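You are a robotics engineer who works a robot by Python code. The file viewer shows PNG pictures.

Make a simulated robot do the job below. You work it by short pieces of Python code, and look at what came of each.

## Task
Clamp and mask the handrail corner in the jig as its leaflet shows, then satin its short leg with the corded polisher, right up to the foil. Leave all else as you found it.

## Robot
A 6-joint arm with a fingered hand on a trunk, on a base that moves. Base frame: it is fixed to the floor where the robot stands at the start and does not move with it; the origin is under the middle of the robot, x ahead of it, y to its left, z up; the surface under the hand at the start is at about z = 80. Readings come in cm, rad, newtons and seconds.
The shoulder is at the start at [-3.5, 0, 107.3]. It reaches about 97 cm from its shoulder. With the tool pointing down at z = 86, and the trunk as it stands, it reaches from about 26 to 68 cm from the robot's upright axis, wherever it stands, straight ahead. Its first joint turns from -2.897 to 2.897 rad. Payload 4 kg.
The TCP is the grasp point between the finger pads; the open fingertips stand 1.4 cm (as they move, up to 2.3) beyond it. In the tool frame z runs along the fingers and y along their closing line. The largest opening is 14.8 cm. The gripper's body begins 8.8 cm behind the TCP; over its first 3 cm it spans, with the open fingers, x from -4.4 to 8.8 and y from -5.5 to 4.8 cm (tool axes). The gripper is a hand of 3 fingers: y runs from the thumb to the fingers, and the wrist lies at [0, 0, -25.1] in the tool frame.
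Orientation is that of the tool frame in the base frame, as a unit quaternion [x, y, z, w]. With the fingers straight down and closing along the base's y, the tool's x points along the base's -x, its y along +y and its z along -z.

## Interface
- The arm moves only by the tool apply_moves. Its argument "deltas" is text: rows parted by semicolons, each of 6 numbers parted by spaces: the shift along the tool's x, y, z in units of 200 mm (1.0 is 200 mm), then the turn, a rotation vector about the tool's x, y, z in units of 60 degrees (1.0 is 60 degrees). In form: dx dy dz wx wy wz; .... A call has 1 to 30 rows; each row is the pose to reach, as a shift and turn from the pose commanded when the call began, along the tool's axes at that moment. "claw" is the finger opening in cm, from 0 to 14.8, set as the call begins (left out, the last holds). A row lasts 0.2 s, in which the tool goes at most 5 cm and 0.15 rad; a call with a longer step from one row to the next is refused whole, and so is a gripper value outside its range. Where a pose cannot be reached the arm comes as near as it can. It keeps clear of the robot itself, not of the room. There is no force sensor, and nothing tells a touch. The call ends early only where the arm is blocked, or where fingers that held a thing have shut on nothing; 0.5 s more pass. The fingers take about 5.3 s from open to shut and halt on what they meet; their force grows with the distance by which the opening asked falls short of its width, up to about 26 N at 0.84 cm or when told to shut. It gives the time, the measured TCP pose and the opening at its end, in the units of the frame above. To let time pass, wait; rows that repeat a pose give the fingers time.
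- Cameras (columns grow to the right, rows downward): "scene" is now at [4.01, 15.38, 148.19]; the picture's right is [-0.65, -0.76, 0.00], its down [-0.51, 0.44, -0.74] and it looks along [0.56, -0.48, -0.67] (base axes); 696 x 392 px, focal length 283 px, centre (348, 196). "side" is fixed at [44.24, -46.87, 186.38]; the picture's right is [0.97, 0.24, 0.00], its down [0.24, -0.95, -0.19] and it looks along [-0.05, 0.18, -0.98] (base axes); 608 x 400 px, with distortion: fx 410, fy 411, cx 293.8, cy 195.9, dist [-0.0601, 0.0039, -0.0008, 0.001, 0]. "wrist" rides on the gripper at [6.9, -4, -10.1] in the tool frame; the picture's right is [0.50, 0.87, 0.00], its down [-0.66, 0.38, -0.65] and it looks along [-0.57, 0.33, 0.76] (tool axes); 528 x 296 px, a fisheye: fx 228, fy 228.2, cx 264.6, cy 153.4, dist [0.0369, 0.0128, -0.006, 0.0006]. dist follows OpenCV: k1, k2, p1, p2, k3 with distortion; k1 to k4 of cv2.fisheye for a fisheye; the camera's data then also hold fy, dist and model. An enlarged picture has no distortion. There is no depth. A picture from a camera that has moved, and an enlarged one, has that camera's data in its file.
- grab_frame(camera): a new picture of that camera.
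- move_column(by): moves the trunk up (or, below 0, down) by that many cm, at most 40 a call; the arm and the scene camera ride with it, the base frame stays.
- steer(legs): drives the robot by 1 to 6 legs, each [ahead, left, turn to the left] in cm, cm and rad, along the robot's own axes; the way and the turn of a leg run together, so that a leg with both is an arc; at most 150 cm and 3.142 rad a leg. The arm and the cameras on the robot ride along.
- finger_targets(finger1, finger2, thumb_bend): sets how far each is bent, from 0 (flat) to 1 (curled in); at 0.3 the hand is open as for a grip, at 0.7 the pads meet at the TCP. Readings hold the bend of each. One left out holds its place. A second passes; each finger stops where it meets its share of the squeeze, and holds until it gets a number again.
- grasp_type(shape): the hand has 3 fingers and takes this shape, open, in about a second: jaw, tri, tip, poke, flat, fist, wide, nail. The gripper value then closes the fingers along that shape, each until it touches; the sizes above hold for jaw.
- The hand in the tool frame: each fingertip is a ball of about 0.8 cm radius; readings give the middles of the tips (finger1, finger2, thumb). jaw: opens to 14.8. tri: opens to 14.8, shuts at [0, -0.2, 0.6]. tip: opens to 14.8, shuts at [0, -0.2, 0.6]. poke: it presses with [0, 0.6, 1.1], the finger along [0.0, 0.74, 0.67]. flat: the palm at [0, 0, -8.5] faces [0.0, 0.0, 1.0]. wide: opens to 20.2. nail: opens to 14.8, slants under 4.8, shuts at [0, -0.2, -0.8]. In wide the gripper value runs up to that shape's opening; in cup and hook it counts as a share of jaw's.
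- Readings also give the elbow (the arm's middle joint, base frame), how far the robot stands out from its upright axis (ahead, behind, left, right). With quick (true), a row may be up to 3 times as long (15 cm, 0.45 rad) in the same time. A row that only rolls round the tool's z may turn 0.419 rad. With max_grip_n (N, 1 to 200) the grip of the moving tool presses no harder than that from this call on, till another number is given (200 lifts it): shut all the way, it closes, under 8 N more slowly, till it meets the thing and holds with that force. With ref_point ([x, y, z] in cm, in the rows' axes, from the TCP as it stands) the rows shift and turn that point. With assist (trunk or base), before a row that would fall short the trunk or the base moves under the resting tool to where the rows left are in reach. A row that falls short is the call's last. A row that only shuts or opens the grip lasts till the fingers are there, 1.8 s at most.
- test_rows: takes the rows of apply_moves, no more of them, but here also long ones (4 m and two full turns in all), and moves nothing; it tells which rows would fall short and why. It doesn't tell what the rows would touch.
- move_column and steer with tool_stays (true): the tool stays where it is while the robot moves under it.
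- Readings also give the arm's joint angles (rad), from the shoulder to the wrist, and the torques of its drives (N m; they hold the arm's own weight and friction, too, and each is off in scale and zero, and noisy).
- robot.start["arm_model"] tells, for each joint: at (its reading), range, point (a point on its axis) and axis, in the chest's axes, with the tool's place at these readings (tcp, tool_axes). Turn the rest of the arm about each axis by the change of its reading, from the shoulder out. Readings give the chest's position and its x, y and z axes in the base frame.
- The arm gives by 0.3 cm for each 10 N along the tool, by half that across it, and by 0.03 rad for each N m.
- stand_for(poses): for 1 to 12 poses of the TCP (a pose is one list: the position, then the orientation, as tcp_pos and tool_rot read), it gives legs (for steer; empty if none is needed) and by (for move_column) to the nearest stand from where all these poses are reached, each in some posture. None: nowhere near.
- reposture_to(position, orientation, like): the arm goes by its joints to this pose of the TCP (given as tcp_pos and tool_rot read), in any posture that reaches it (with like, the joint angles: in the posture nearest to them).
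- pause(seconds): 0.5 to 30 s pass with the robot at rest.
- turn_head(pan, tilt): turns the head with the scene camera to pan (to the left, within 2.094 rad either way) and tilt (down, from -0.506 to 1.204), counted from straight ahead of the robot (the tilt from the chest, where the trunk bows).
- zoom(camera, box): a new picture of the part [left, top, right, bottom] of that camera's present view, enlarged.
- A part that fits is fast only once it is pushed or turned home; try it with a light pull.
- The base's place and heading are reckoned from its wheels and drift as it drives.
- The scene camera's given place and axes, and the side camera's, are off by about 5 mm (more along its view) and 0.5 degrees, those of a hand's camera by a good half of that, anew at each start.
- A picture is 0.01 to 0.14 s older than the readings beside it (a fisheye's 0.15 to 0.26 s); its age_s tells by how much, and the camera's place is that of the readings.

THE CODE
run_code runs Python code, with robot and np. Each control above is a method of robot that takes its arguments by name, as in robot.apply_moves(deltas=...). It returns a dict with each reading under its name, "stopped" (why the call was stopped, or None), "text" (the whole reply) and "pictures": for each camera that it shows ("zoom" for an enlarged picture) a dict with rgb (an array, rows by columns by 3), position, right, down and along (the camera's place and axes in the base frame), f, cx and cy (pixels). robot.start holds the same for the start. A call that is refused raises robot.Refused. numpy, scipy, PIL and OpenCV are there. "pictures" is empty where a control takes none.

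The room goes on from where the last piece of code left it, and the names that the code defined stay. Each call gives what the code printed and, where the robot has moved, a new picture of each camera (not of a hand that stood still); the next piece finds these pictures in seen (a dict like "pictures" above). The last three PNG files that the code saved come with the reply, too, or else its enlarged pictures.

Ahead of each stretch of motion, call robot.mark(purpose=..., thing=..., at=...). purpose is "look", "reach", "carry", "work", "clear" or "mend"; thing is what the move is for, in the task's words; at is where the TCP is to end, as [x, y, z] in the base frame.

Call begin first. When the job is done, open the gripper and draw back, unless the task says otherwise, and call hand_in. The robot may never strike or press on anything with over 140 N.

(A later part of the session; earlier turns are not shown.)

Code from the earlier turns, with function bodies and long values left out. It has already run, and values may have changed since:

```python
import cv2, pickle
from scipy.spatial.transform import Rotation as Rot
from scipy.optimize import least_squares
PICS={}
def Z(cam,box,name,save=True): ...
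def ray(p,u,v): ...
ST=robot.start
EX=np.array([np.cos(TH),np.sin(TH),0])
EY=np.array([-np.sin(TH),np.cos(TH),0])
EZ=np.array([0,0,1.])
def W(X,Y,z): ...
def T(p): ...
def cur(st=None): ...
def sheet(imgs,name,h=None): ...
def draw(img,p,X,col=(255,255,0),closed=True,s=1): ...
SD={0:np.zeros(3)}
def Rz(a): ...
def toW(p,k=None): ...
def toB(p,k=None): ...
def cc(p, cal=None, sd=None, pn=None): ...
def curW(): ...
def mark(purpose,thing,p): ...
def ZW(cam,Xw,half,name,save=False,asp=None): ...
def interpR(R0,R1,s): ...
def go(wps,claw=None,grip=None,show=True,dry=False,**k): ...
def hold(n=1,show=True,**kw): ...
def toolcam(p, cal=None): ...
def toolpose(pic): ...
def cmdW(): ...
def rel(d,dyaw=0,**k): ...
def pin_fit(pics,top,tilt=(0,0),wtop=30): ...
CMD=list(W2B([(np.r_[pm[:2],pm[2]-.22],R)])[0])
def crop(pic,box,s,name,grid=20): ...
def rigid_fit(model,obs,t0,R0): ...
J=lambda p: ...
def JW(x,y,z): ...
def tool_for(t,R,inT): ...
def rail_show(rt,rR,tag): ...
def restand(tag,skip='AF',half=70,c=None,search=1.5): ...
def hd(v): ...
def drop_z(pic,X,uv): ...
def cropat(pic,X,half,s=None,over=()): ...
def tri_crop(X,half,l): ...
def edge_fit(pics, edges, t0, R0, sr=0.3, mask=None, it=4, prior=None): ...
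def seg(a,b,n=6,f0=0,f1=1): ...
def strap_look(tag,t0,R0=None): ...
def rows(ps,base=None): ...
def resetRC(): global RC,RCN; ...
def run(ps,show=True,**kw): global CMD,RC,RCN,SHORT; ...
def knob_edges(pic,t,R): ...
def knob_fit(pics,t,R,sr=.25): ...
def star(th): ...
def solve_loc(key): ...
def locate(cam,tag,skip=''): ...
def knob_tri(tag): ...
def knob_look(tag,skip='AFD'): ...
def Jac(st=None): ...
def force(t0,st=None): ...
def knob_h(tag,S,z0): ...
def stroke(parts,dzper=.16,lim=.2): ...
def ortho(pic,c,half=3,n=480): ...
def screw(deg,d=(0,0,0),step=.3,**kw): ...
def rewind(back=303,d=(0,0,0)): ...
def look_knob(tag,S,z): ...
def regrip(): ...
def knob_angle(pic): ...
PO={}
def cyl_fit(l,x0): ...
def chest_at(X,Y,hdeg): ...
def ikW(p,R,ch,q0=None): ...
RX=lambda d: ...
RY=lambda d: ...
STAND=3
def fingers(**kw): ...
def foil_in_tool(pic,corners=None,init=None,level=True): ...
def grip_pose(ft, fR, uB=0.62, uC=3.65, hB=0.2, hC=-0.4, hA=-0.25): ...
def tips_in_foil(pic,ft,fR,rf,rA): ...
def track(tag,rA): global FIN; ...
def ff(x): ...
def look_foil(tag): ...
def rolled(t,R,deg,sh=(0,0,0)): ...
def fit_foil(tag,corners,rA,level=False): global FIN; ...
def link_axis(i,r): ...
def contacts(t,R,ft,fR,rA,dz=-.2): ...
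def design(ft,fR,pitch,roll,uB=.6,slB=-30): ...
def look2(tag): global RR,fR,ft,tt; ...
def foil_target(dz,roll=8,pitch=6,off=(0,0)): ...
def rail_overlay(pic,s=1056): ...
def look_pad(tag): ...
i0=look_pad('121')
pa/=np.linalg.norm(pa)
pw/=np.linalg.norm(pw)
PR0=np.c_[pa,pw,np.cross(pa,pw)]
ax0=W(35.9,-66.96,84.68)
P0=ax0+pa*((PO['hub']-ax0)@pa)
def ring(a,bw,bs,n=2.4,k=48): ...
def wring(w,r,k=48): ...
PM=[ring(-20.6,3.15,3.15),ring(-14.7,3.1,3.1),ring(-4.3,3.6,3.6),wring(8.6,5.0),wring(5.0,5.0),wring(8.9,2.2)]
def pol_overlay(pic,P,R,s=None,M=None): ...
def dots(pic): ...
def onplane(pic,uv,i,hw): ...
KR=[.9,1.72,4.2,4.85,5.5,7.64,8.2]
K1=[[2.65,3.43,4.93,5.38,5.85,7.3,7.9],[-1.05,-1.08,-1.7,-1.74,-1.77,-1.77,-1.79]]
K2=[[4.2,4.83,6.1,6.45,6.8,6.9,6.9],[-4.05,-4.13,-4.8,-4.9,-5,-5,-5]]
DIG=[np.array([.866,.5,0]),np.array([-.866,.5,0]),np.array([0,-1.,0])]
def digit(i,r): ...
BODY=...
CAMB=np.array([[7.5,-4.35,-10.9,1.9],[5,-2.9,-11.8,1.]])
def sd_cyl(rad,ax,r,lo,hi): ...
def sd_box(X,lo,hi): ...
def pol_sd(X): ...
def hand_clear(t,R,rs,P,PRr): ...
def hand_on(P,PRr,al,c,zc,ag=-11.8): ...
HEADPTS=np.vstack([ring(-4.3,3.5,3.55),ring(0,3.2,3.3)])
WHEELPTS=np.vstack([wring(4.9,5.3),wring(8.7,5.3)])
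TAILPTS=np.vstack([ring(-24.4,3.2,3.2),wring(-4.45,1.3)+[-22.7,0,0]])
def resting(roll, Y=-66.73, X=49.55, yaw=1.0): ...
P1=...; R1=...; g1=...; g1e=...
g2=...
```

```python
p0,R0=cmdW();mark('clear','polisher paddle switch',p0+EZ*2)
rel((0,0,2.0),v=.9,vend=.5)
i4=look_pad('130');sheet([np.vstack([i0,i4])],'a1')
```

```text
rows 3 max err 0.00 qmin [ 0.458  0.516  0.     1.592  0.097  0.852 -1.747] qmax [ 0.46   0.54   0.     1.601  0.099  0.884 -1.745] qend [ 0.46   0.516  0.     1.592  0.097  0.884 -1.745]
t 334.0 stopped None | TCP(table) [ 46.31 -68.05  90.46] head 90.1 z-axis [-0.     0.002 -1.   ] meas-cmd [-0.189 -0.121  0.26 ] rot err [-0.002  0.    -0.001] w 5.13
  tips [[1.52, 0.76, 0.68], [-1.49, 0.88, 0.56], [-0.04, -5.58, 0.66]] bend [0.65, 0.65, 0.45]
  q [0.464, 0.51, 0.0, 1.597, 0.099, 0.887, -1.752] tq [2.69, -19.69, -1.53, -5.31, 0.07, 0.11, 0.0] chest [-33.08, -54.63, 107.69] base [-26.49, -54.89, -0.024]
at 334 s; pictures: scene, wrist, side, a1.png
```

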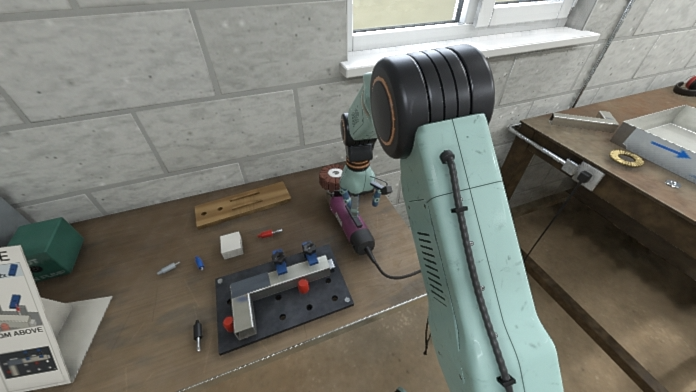

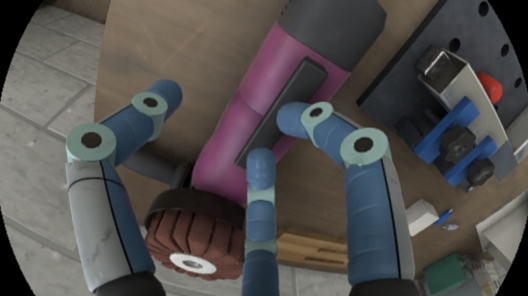

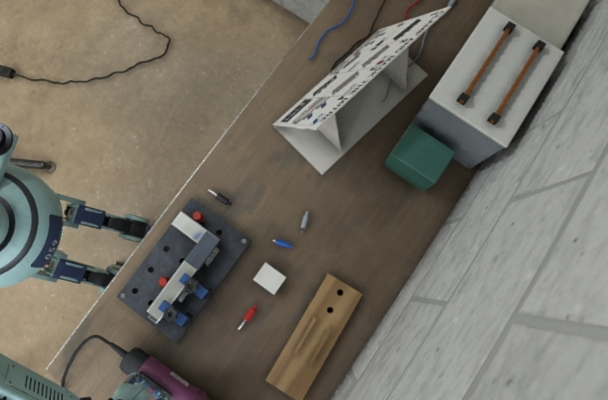

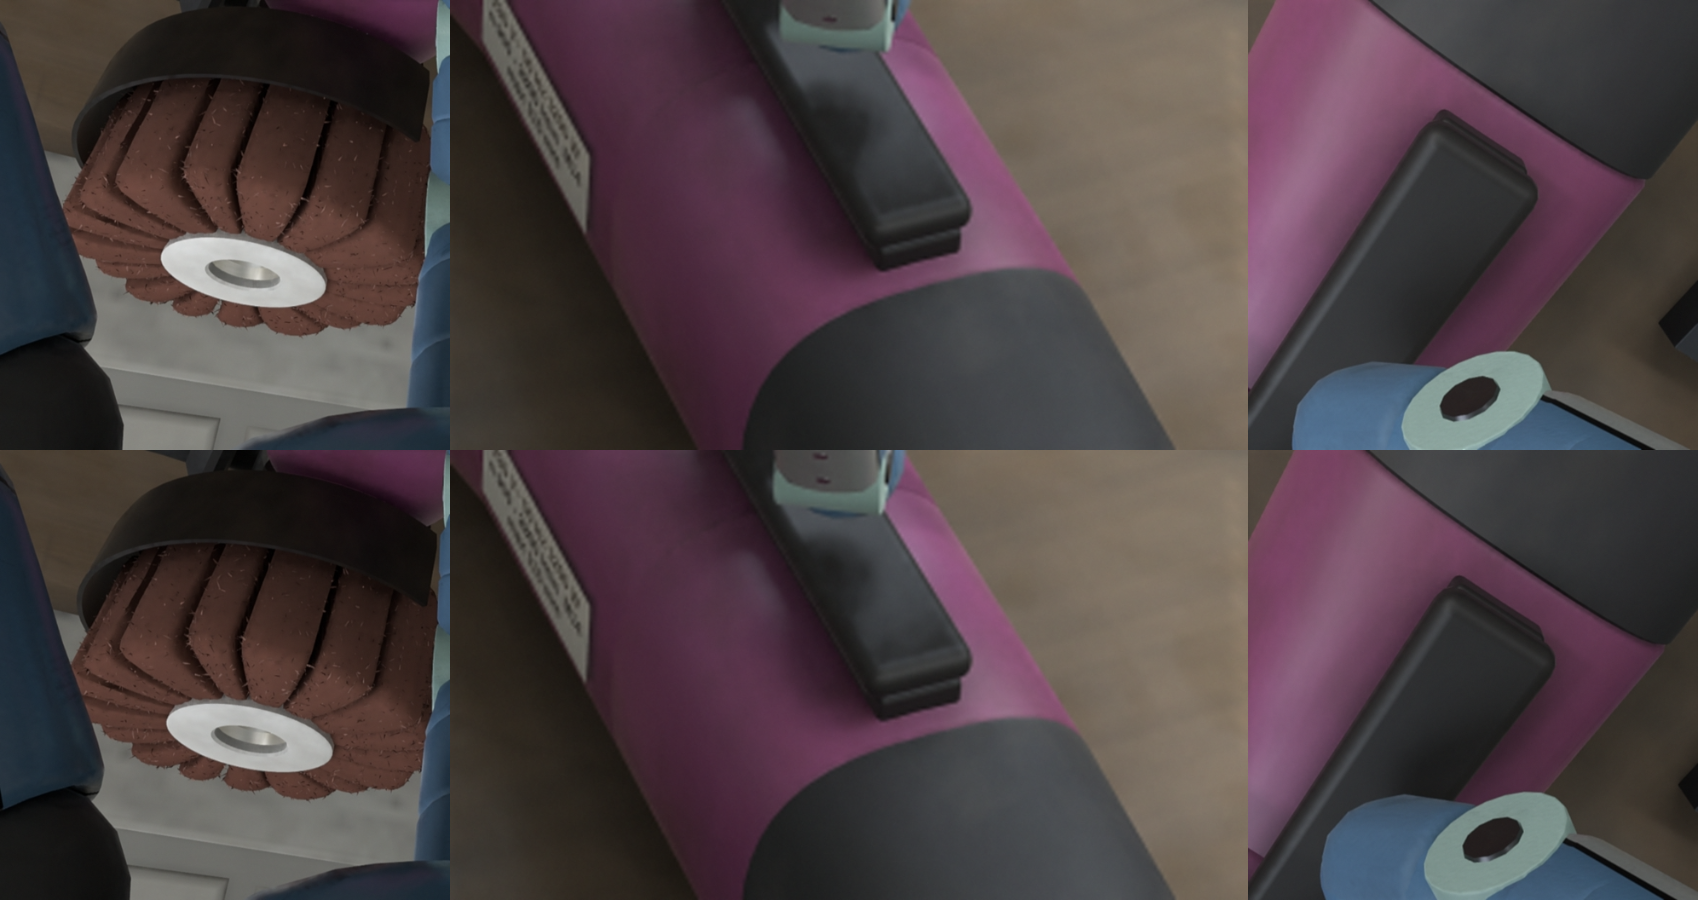

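```python
CMD[0]=toB(W(46.4,-68.05,90.4))
g1=hand_on(P0,PR0,34,1.4,.7);pre=(g1[0]-g1[1][:,2]*3.0,g1[1]);p0,R0=cmdW()
wps=[(W(47.6,-69.2,91.0),interpR(R0,g1[1],.5)),(g1[0]-g1[1][:,2]*5.5+EZ*.6,interpR(R0,g1[1],.95)),pre]
kw=dict(v=2.2,w=.095,blend=2.5,acc=.6,vend=.4)
ps=go(wps,dry=True,**kw)
def pathW(ps): return [(toW(p),Rz(SD[STAND][2])@R) for p,R in ps]
def worst(c): return min([(v,n,k) for n,d in c.items() for k,v in d.items()]+[(9,'','')])
ws=[]
for i,(p,R) in enumerate(pathW(ps)):
    r=min(1.7+1.4*.2*i,6.15);ws.append(worst(hand_clear(p,R,(r,r,max(r,4.5)),P0,PR0)))
print(ws)
if min(ws)[0]>.5:
    mark('reach','polisher',g1[0]);go(wps,claw=10.7,**kw)
    a=ZW('wrist',W(52,-67,85),130,'w131');b=ZW('scene',W(50,-68,85),70,'c131')
    sheet([pol_overlay('w131',P0,PR0,1056)],'a1');sheet([pol_overlay('c131',P0,PR0,784)],'a2')
```

```text
rows 20 max err 0.00 qmin [ 0.466  0.511  0.     1.155  0.106  0.898 -1.742] qmax [ 0.728  0.896  0.     1.59   0.711  1.399 -1.221] qend [ 0.717  0.896  0.     1.192  0.711  1.355 -1.221]
[(1.1, 'f1', 'paddle'), (1.14, 'f1', 'paddle'), (1.22, 'f1', 'paddle'), (1.35, 'f1', 'paddle'), (1.5, 'f2', 'paddle'), (1.58, 'f2', 'paddle'), (9, '', ''), (9, '', ''), (9, '', ''), (9, '', ''), (9, '', ''), (9, '', ''), (9, '', ''), (9, '', ''), (9, '', ''), (9, '', ''), (9, '', ''), (1.54, 'f1', 'paddle'), (1.21, 'f1', 'paddle'), (1.09, 'f1', 'paddle')]
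rows 20 max err 0.00 qmin [ 0.466  0.511  0.     1.155  0.106  0.898 -1.742] qmax [ 0.728  0.896  0.     1.59   0.711  1.399 -1.221] qend [ 0.717  0.896  0.     1.192  0.711  1.355 -1.221]
t 338.4 stopped None | TCP(table) [ 49.789 -70.125  85.92 ] head 25.2 z-axis [-0.056  0.616 -0.786] meas-cmd [ 0.073 -0.016 -0.016] rot err [ 0.     0.    -0.003] w 10.57
  tips [[5.3, 3.05, 0.65], [-5.33, 3.15, 0.61], [0.06, -6.2, 0.56]] bend [0.41, 0.41, 0.42]
  q [0.717, 0.904, 0.0, 1.183, 0.712, 1.358, -1.223] tq [3.54, -23.84, -1.66, -5.49, 0.6, 0.53, 0.02] chest [-33.08, -54.63, 107.69] base [-26.49, -54.89, -0.024]
at 338 s; pictures: scene, wrist, side, a1.png, a2.png
```

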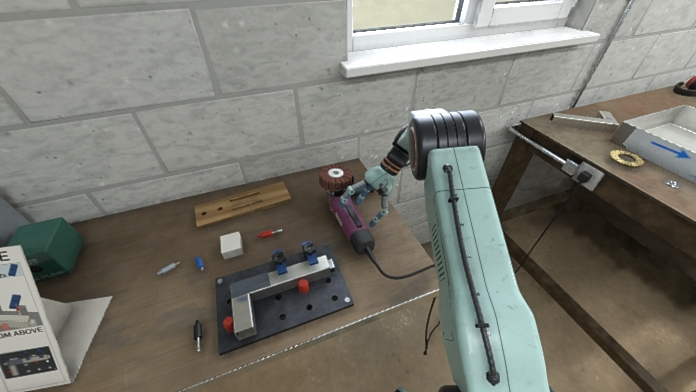

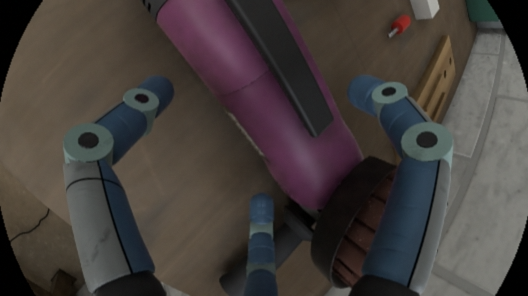

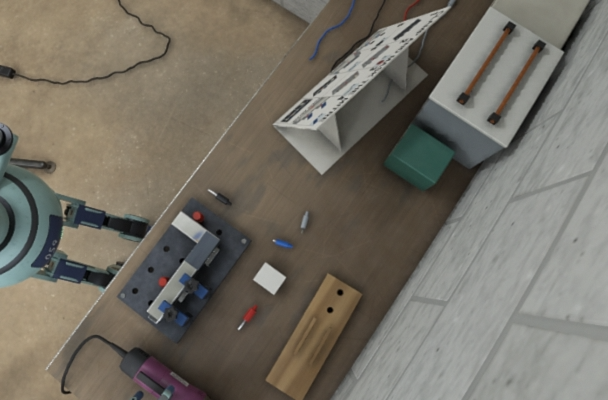

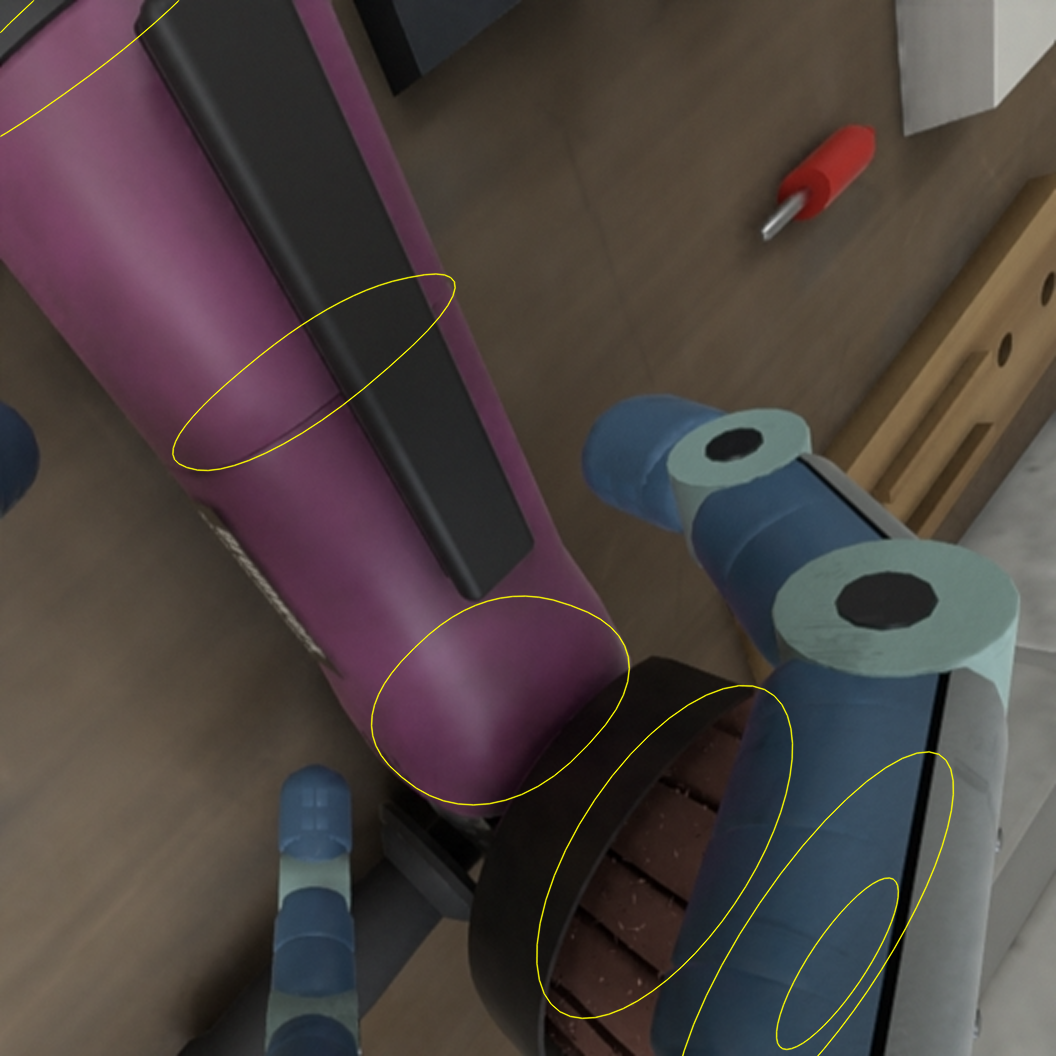

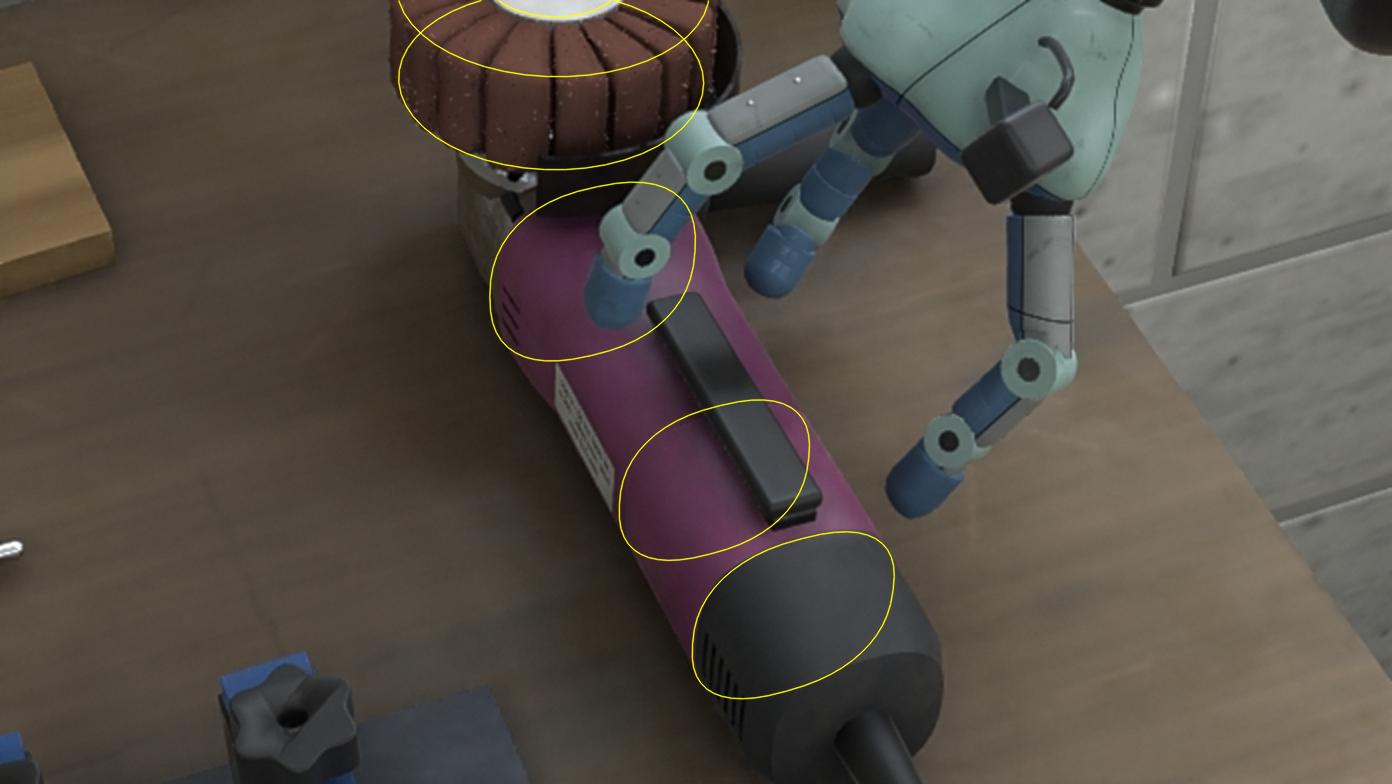

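```python
g1=hand_on(P0,PR0,34,1.5,.75);T0=np.array(ST['joint torques'])
go([g1],v=.9,vend=.3,acc=.4)
print(force(T0),hand_clear(*curW(),6.15,P0,PR0))
if np.linalg.norm(cur()[0]-CMD[0])<.35: hold(1,claw=7.9)
print(force(T0))
def look_pol(tag,P=None,Rr=None):
    t,R=curW();a=Z('wrist',[110,0,450,296],'w'+tag,False);a['stand']=STAND;a['st']=dict(ST);b=ZW('scene',t+EX*2+EZ*1,75,'c'+tag)
    if P is None: sheet([a['rgb']],'a1',1056);sheet([b['rgb']],'a2',784)
    else: sheet([pol_overlay('w'+tag,P,Rr,1056)],'a1');sheet([pol_overlay('c'+tag,P,Rr,784)],'a2')
PM=[ring(-20.6,3.12,3.12),ring(-14.8,3.07,3.07),ring(-4.3,3.55,3.55),wring(8.6,5.3),wring(5.0,5.3),wring(8.9,2.25),np.array([[-19.85,3.82,-.9],[-19.85,3.82,.9],[-10.55,3.82,.9],[-10.55,3.82,-.9]])]
look_pol('132',P0,PR0)
```

```text
rows 6 max err 0.00 qmin [ 0.689  0.898  0.     1.196  0.713  1.297 -1.24 ] qmax [ 0.715  0.913  0.     1.23   0.731  1.349 -1.223] qend [ 0.689  0.913  0.     1.23   0.731  1.297 -1.24 ]
t 339.8 stopped None | TCP(table) [ 49.864 -68.33   83.53 ] head 25.1 z-axis [-0.054  0.617 -0.785] meas-cmd [ 0.315  0.044 -0.025] rot err [-0.003  0.    -0.004] w 10.5
  tips [[5.3, 3.05, 0.65], [-5.33, 3.15, 0.61], [0.06, -6.2, 0.56]] bend [0.41, 0.41, 0.42]
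  q [0.689, 0.916, 0.0, 1.225, 0.733, 1.295, -1.243] tq [2.47, -22.62, -1.51, -3.99, 0.53, 0.55, 0.03] chest [-33.11, -54.64, 107.69] base [-26.49, -54.9, -0.024]
[ 0.694 -1.79   2.377] {'f1': {'barrel': 0.67, 'paddle': 1.03}, 'f2': {'barrel': 0.26, 'handle': 1.51, 'table': 0.14}, 'th': {'barrel': 0.56, 'table': 0.71}, 'body': {}, 'cam': {}}
t 341.3 stopped None | TCP(table) [ 49.593 -68.434  83.48 ] head 25.5 z-axis [-0.057  0.612 -0.789] meas-cmd [ 0.045 -0.062 -0.075] rot err [ 0.003 -0.004 -0.007] w 7.49
  tips [[4.61, 2.8, 0.6], [-3.34, 1.06, 0.25], [-0.12, -4.51, 0.59]] bend [0.45, 0.57, 0.5]
  q [0.688, 0.92, 0.0, 1.223, 0.726, 1.297, -1.244] tq [2.35, -26.14, -1.57, -5.81, 1.9, 0.58, 0.12] chest [-33.1, -54.65, 107.69] base [-26.49, -54.89, -0.024]
[-2.976 -2.892 -2.713]
at 341 s; pictures: scene, wrist, side, a1.png, a2.png
```

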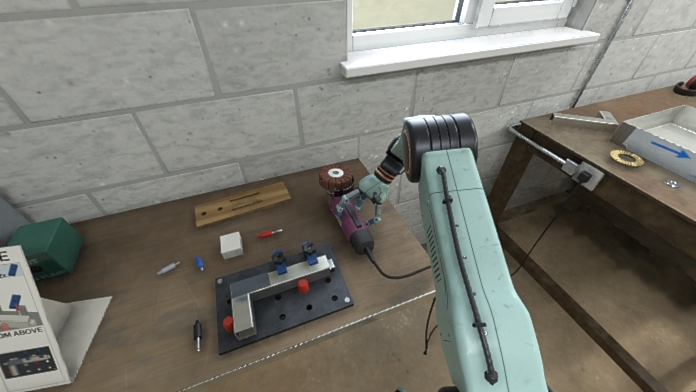

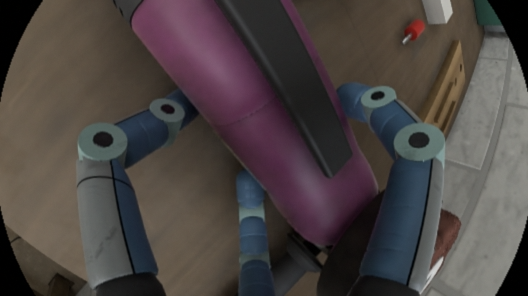

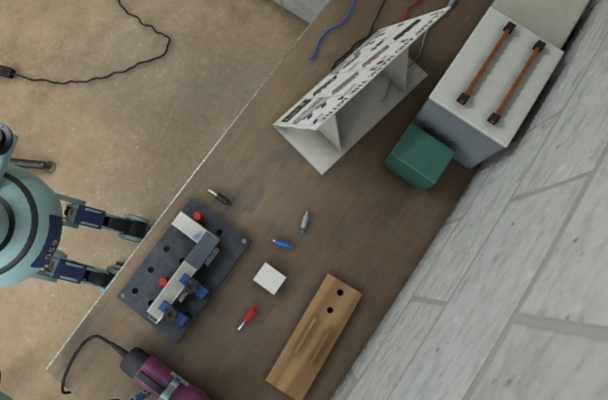

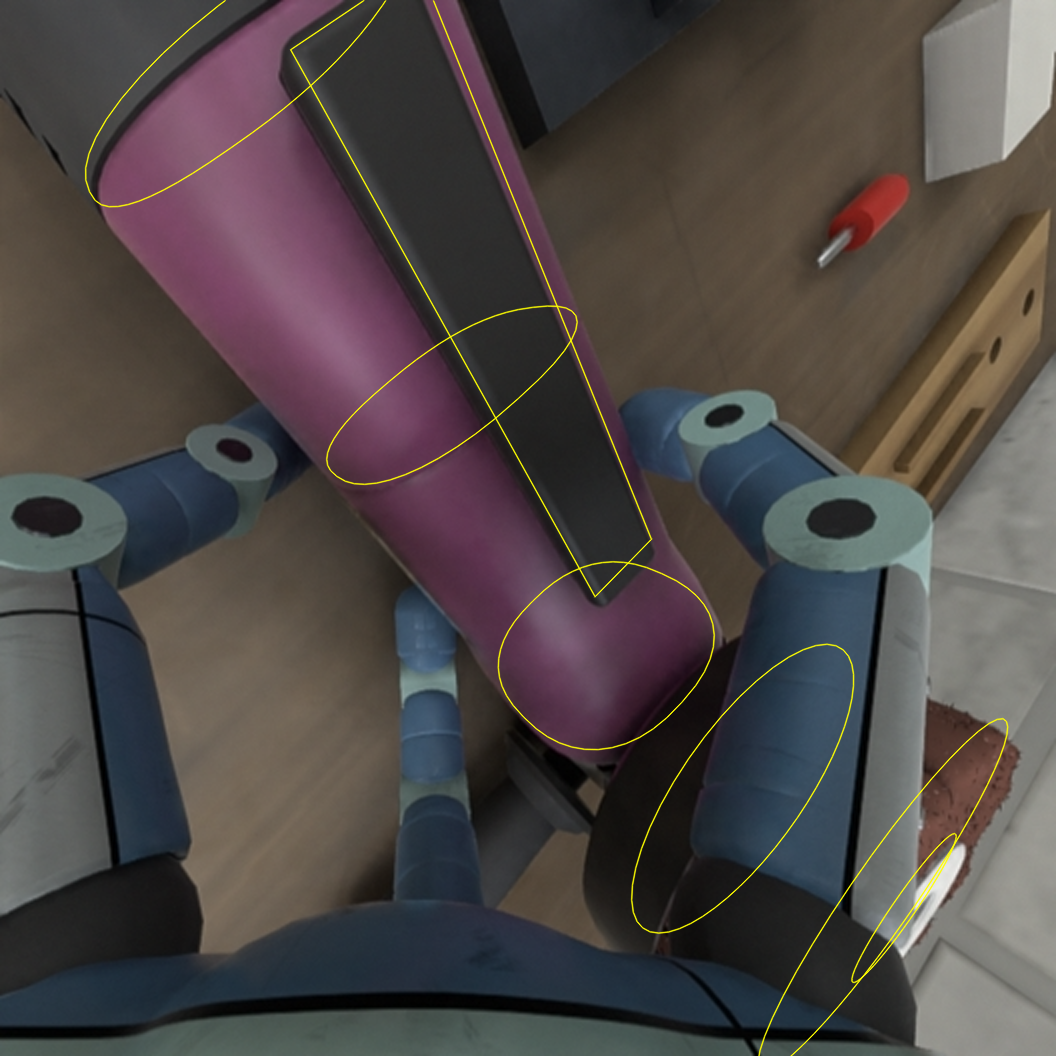

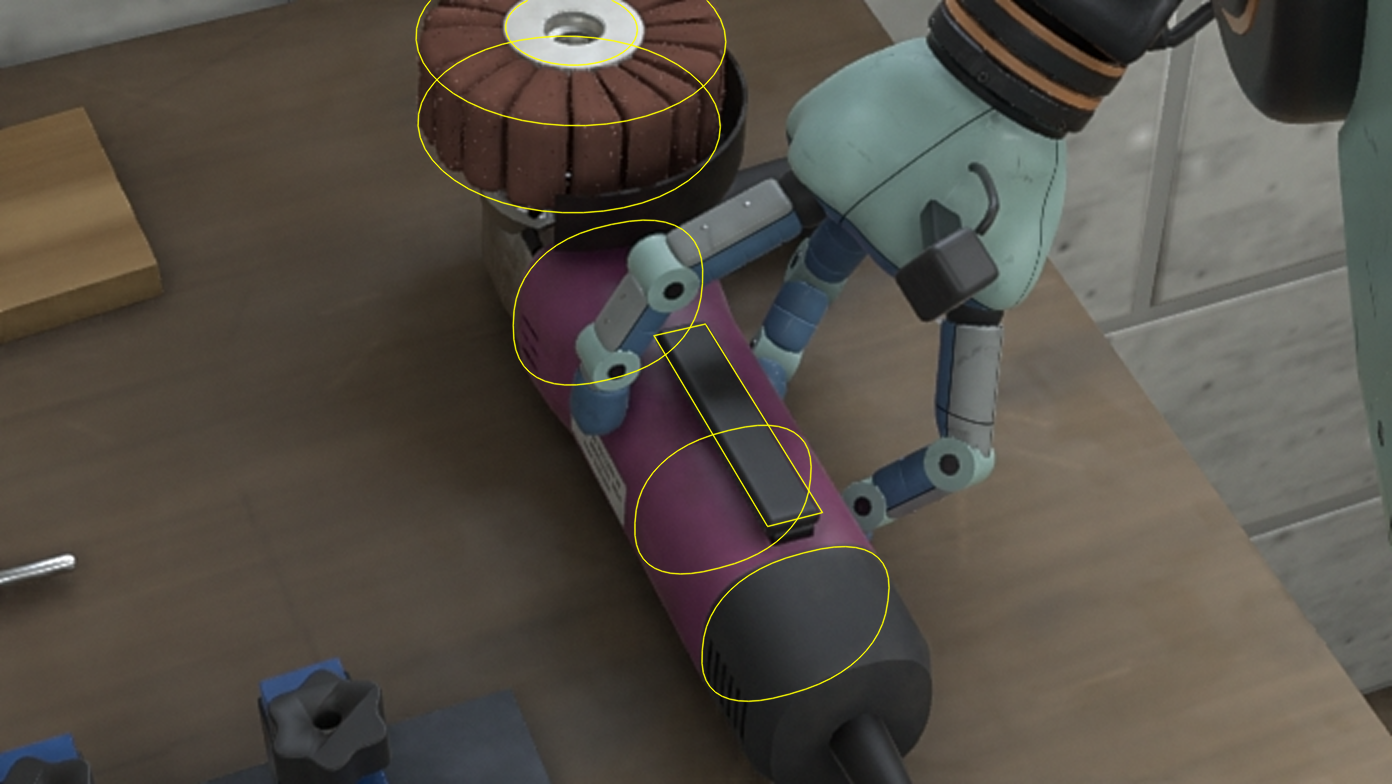

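```python
fingers(finger1=.468,finger2=.575,thumb_bend=.512)
print(force(T0));look_pol('133',P0,PR0)
```

```text
t 342.3 stopped None | TCP(table) [ 49.688 -68.74   83.4  ] head 24.7 z-axis [-0.05   0.609 -0.791] meas-cmd [ 0.142 -0.367 -0.155] rot err [-0.002 -0.01   0.006] w 6.91
  tips [[4.95, 2.88, 0.57], [-3.08, 1.23, 0.74], [0.02, -4.01, 0.58]] bend [0.43, 0.57, 0.52]
  q [0.691, 0.918, 0.0, 1.225, 0.728, 1.29, -1.236] tq [-1.0, -24.95, -1.71, -4.79, 2.25, 2.19, -0.23] chest [-33.21, -54.55, 107.81] base [-26.49, -54.9, -0.024]
[ 0.588 -8.751 -3.358]
at 342 s; pictures: scene, wrist, side, a1.png, a2.png
```

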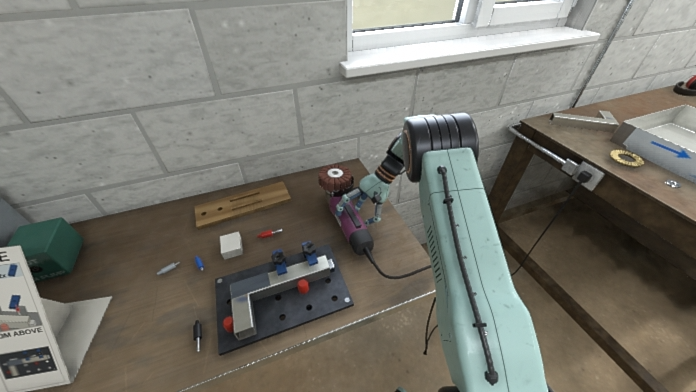

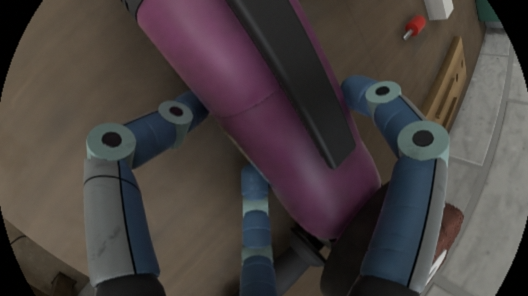

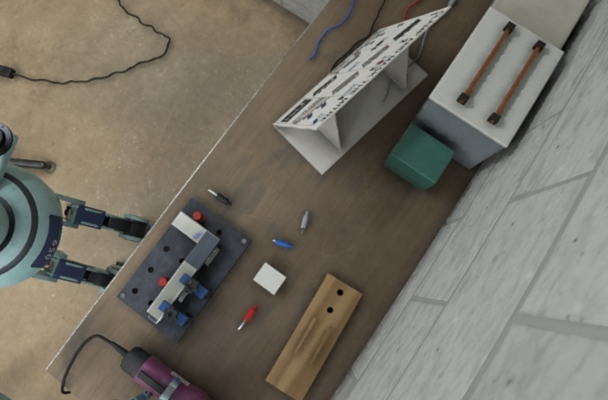

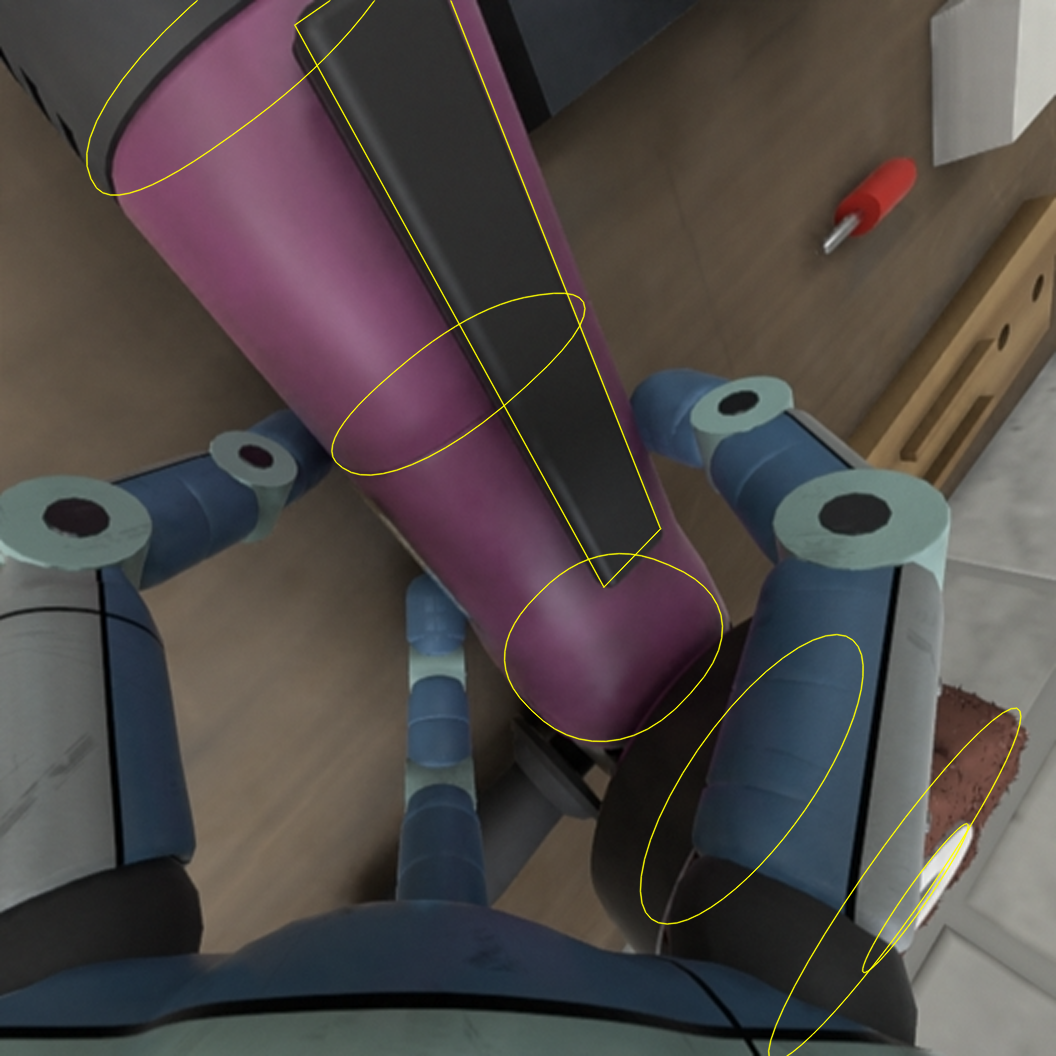

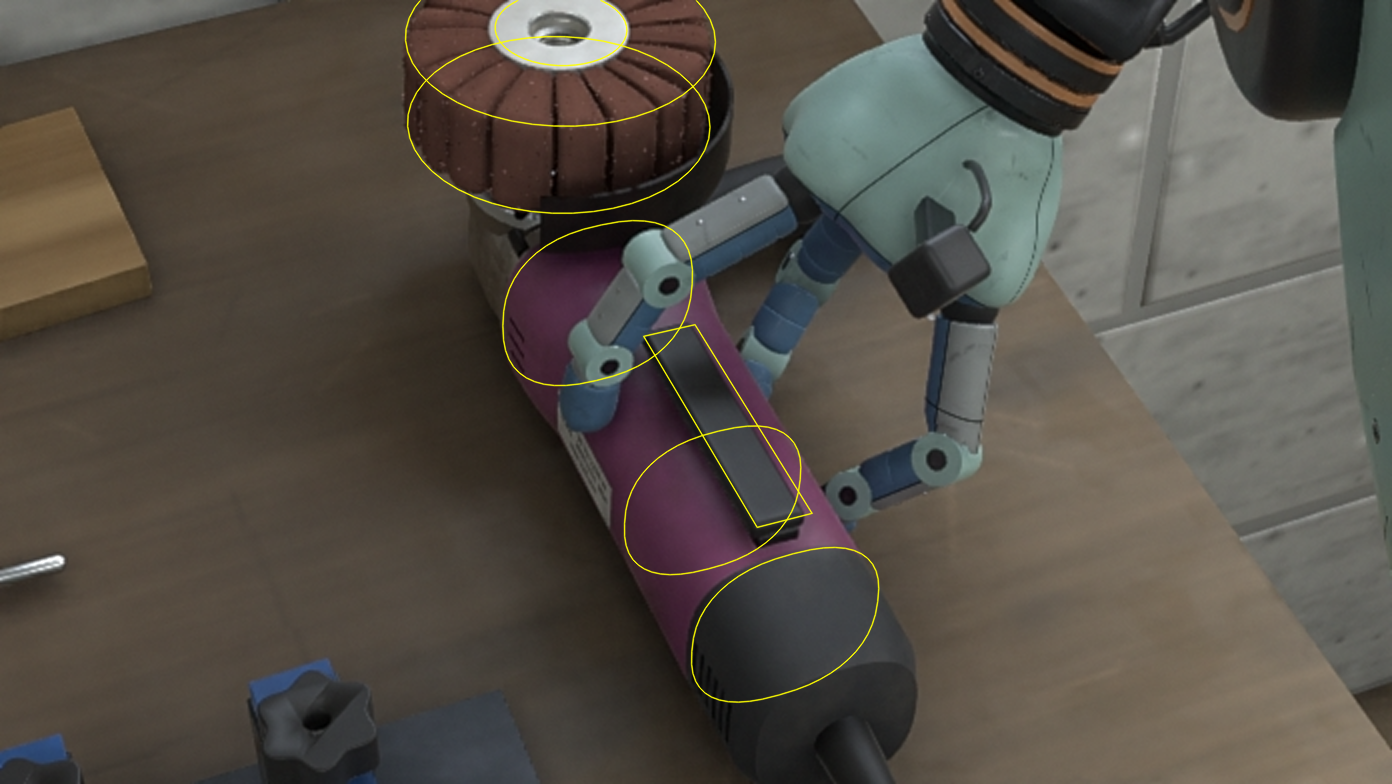

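```python
Pa,Ra=resting(-4);p0,R0=cmdW();PIN=(R0.T@(Pa-p0),R0.T@Ra)
def roll_pose(ro,lift=0): 
    P,Rr=resting(ro,Y=-66.73+1.7*(ro+4)/77.5);return P+EZ*lift,Rr
mark('work','polisher',tool_for(*roll_pose(73.5),PIN)[0])
wps=[tool_for(*roll_pose(ro,l),PIN) for ro,l in [(8,.25),(22,.35),(36,.35),(48,.35),(58,.3)]]
go(wps,v=1,w=.085,acc=.35,vend=.3,blend=.6)
print(force(T0));look_pol('134',*roll_pose(58))
```

```text
rows 17 max err 0.00 qmin [ 0.241  0.665  0.     1.231 -0.495  0.866 -1.225] qmax [ 0.681  0.906  0.     1.499  0.712  1.281 -0.101] qend [ 0.241  0.677  0.     1.499 -0.495  0.889 -0.101]
t 346.1 stopped None | TCP(table) [ 49.592 -66.357  85.22 ] head 28.7 z-axis [ 0.021 -0.397 -0.917] meas-cmd [0.048 0.117 0.039] rot err [-0.007  0.007  0.002] w 6.96
  tips [[4.62, 2.61, 0.6], [-3.11, 1.87, 0.71], [0.02, -4.43, 0.57]] bend [0.45, 0.55, 0.51]
  q [0.244, 0.674, 0.0, 1.501, -0.485, 0.883, -0.11] tq [0.79, -19.53, -1.75, -3.24, 0.17, 0.32, -0.09] chest [-33.07, -54.51, 107.84] base [-26.49, -54.9, -0.024]
[-1.288  1.073  6.234]
at 346 s; pictures: scene, wrist, side, a1.png, a2.png
```

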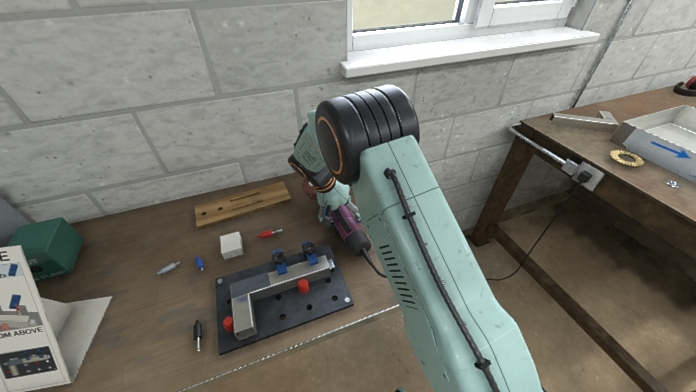

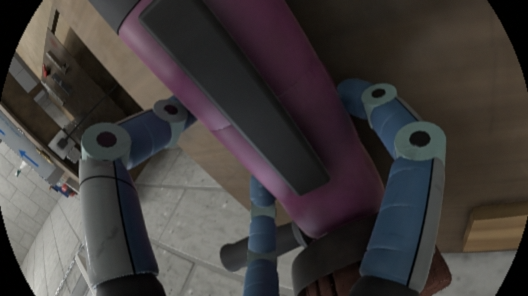

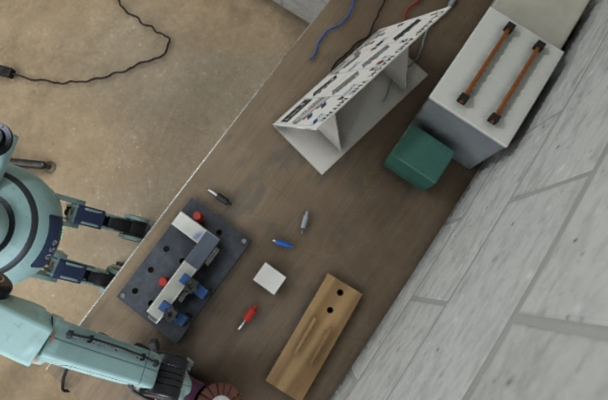

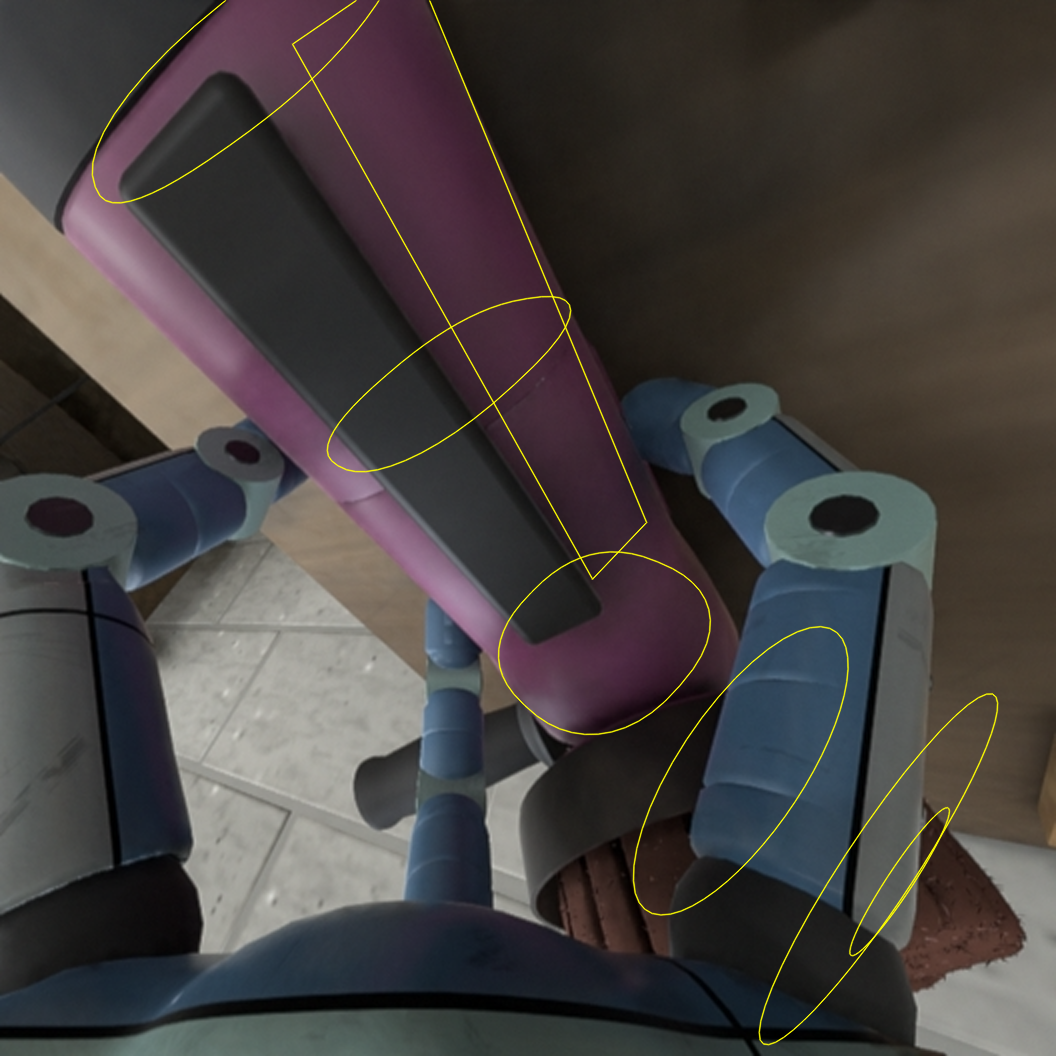

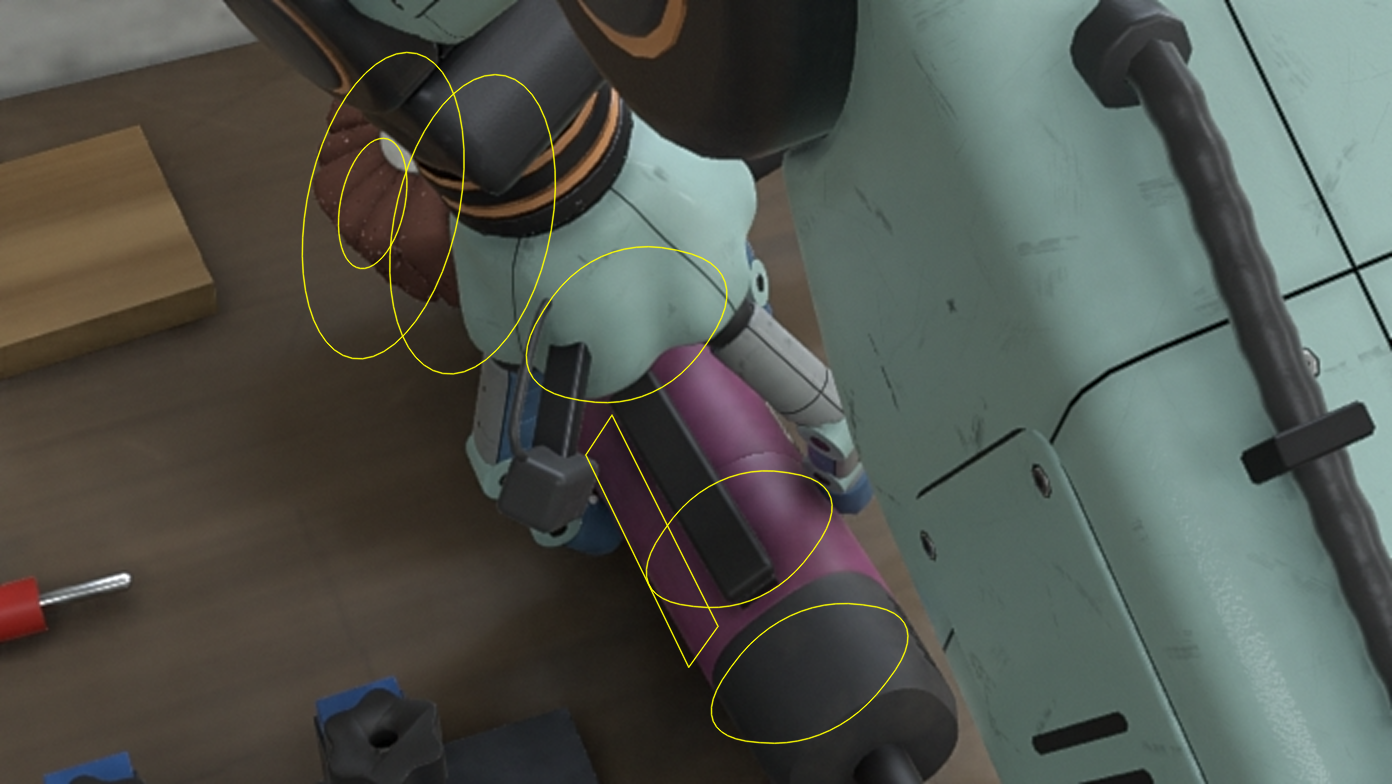

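```python
PMD={'RL':np.array([-19.85,3.82,-.9]),'RR':np.array([-19.85,3.82,.9]),'FL':np.array([-10.55,3.82,-.9]),'FR':np.array([-10.55,3.82,.9]),'hub':np.array([0,8.9,0.]),'gland':np.array([-29.85,0,0.])}
def sil_res(p,P,Rr,uv,a0=-14):
    # distance of a silhouette ray from the barrel's outline
    o,d=ray(p,*uv);o=Rr.T@(o-P);d=Rr.T@d;n=np.array([d[2],-d[1]]);n/=np.linalg.norm(n);n*=np.sign(n@o[1:]);return n@o[1:]-(ring(0,3.07,3.07,k=180)[:,1:]@n).max()
def fit_pol(obs,sil,P,Rr):
    def f(x):
        Q=Rot.from_rotvec(x[3:]).as_matrix()@Rr;Pp=x[:3]+Q[:,0]*11.8;r=[]
        for pic,n,u,v in obs:
            o,d=ray(cc(pic),u/2,v/2);X=Pp+Q@PMD[n]-o;r.append(X-d*(X@d))
        return np.concatenate(r+[[sil_res(cc(pic),Pp,Q,(u/2,v/2)) for pic,u,v in sil]])
    s=least_squares(f,np.r_[P-Rr[:,0]*11.8,0,0,0]);Q=Rot.from_rotvec(s.x[3:]).as_matrix()@Rr;Pp=s.x[:3]+Q[:,0]*11.8
    print('max res %.2f'%abs(s.fun).max(),'axis@grip',T(s.x[:3]),'a',T(Q[:,0]),'roll %.1f'%np.degrees(np.arctan2(Q[2,2],Q[2,1])));return Pp,Q
def pol_in_hand(pic,P,Rr):
    t,R=toolpose(pic);z=Rr.T@R[:,2];o=Rr.T@(t-P);d=Rr.T@R@DIG[0];c=R.T@(P+Rr[:,0]*o[0]-t)
    print('in hand: a_g %.2f alpha %.1f c %.2f zc %.2f pitch %.1f yaw %.1f'%(o[0],np.degrees(np.arctan2(-z[2],-z[1])),c@DIG[0],c[2],np.degrees(np.arcsin(z[0])),np.degrees(np.arcsin(d[0]))));return R.T@(P-t),R.T@Rr
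Pc,Rc=fit_pol([('w134','RL',226,66),('w134','RR',117,185),('w134','FL',603,608),('w134','FR',533,645)],[('w134',64,234),('w134',480,645),('w134',430,0),('w134',672,520)],*roll_pose(35,1))
pol_in_hand('w134',Pc,Rc);print(hand_clear(*toolpose('w134'),(5.3,3.63,4.43),Pc,Rc))
sheet([pol_overlay('w134',Pc,Rc,1056)],'a1');sheet([pol_overlay('c134',Pc,Rc,784)],'a2')
a=ZW('scene',W(38,-65,83),35,'c135');b=ZW('side',W(60,-62,85),45,'s135');sheet([pol_overlay('c135',Pc,Rc,560),pol_overlay('s135',Pc,Rc,560)],'a3')
```

```text
max res 0.07 axis@grip [ 49.519 -64.778  84.316] a [ 0.998  0.064 -0.019] roll 28.2
in hand: a_g -11.68 alpha 4.8 c 1.87 zc 0.28 pitch 0.7 yaw 3.4
{'f1': {'barrel': -0.41}, 'f2': {'barrel': 0.03}, 'th': {'barrel': -0.02}, 'body': {}, 'cam': {}}
at 346 s; pictures: a1.png, a2.png, a3.png
```

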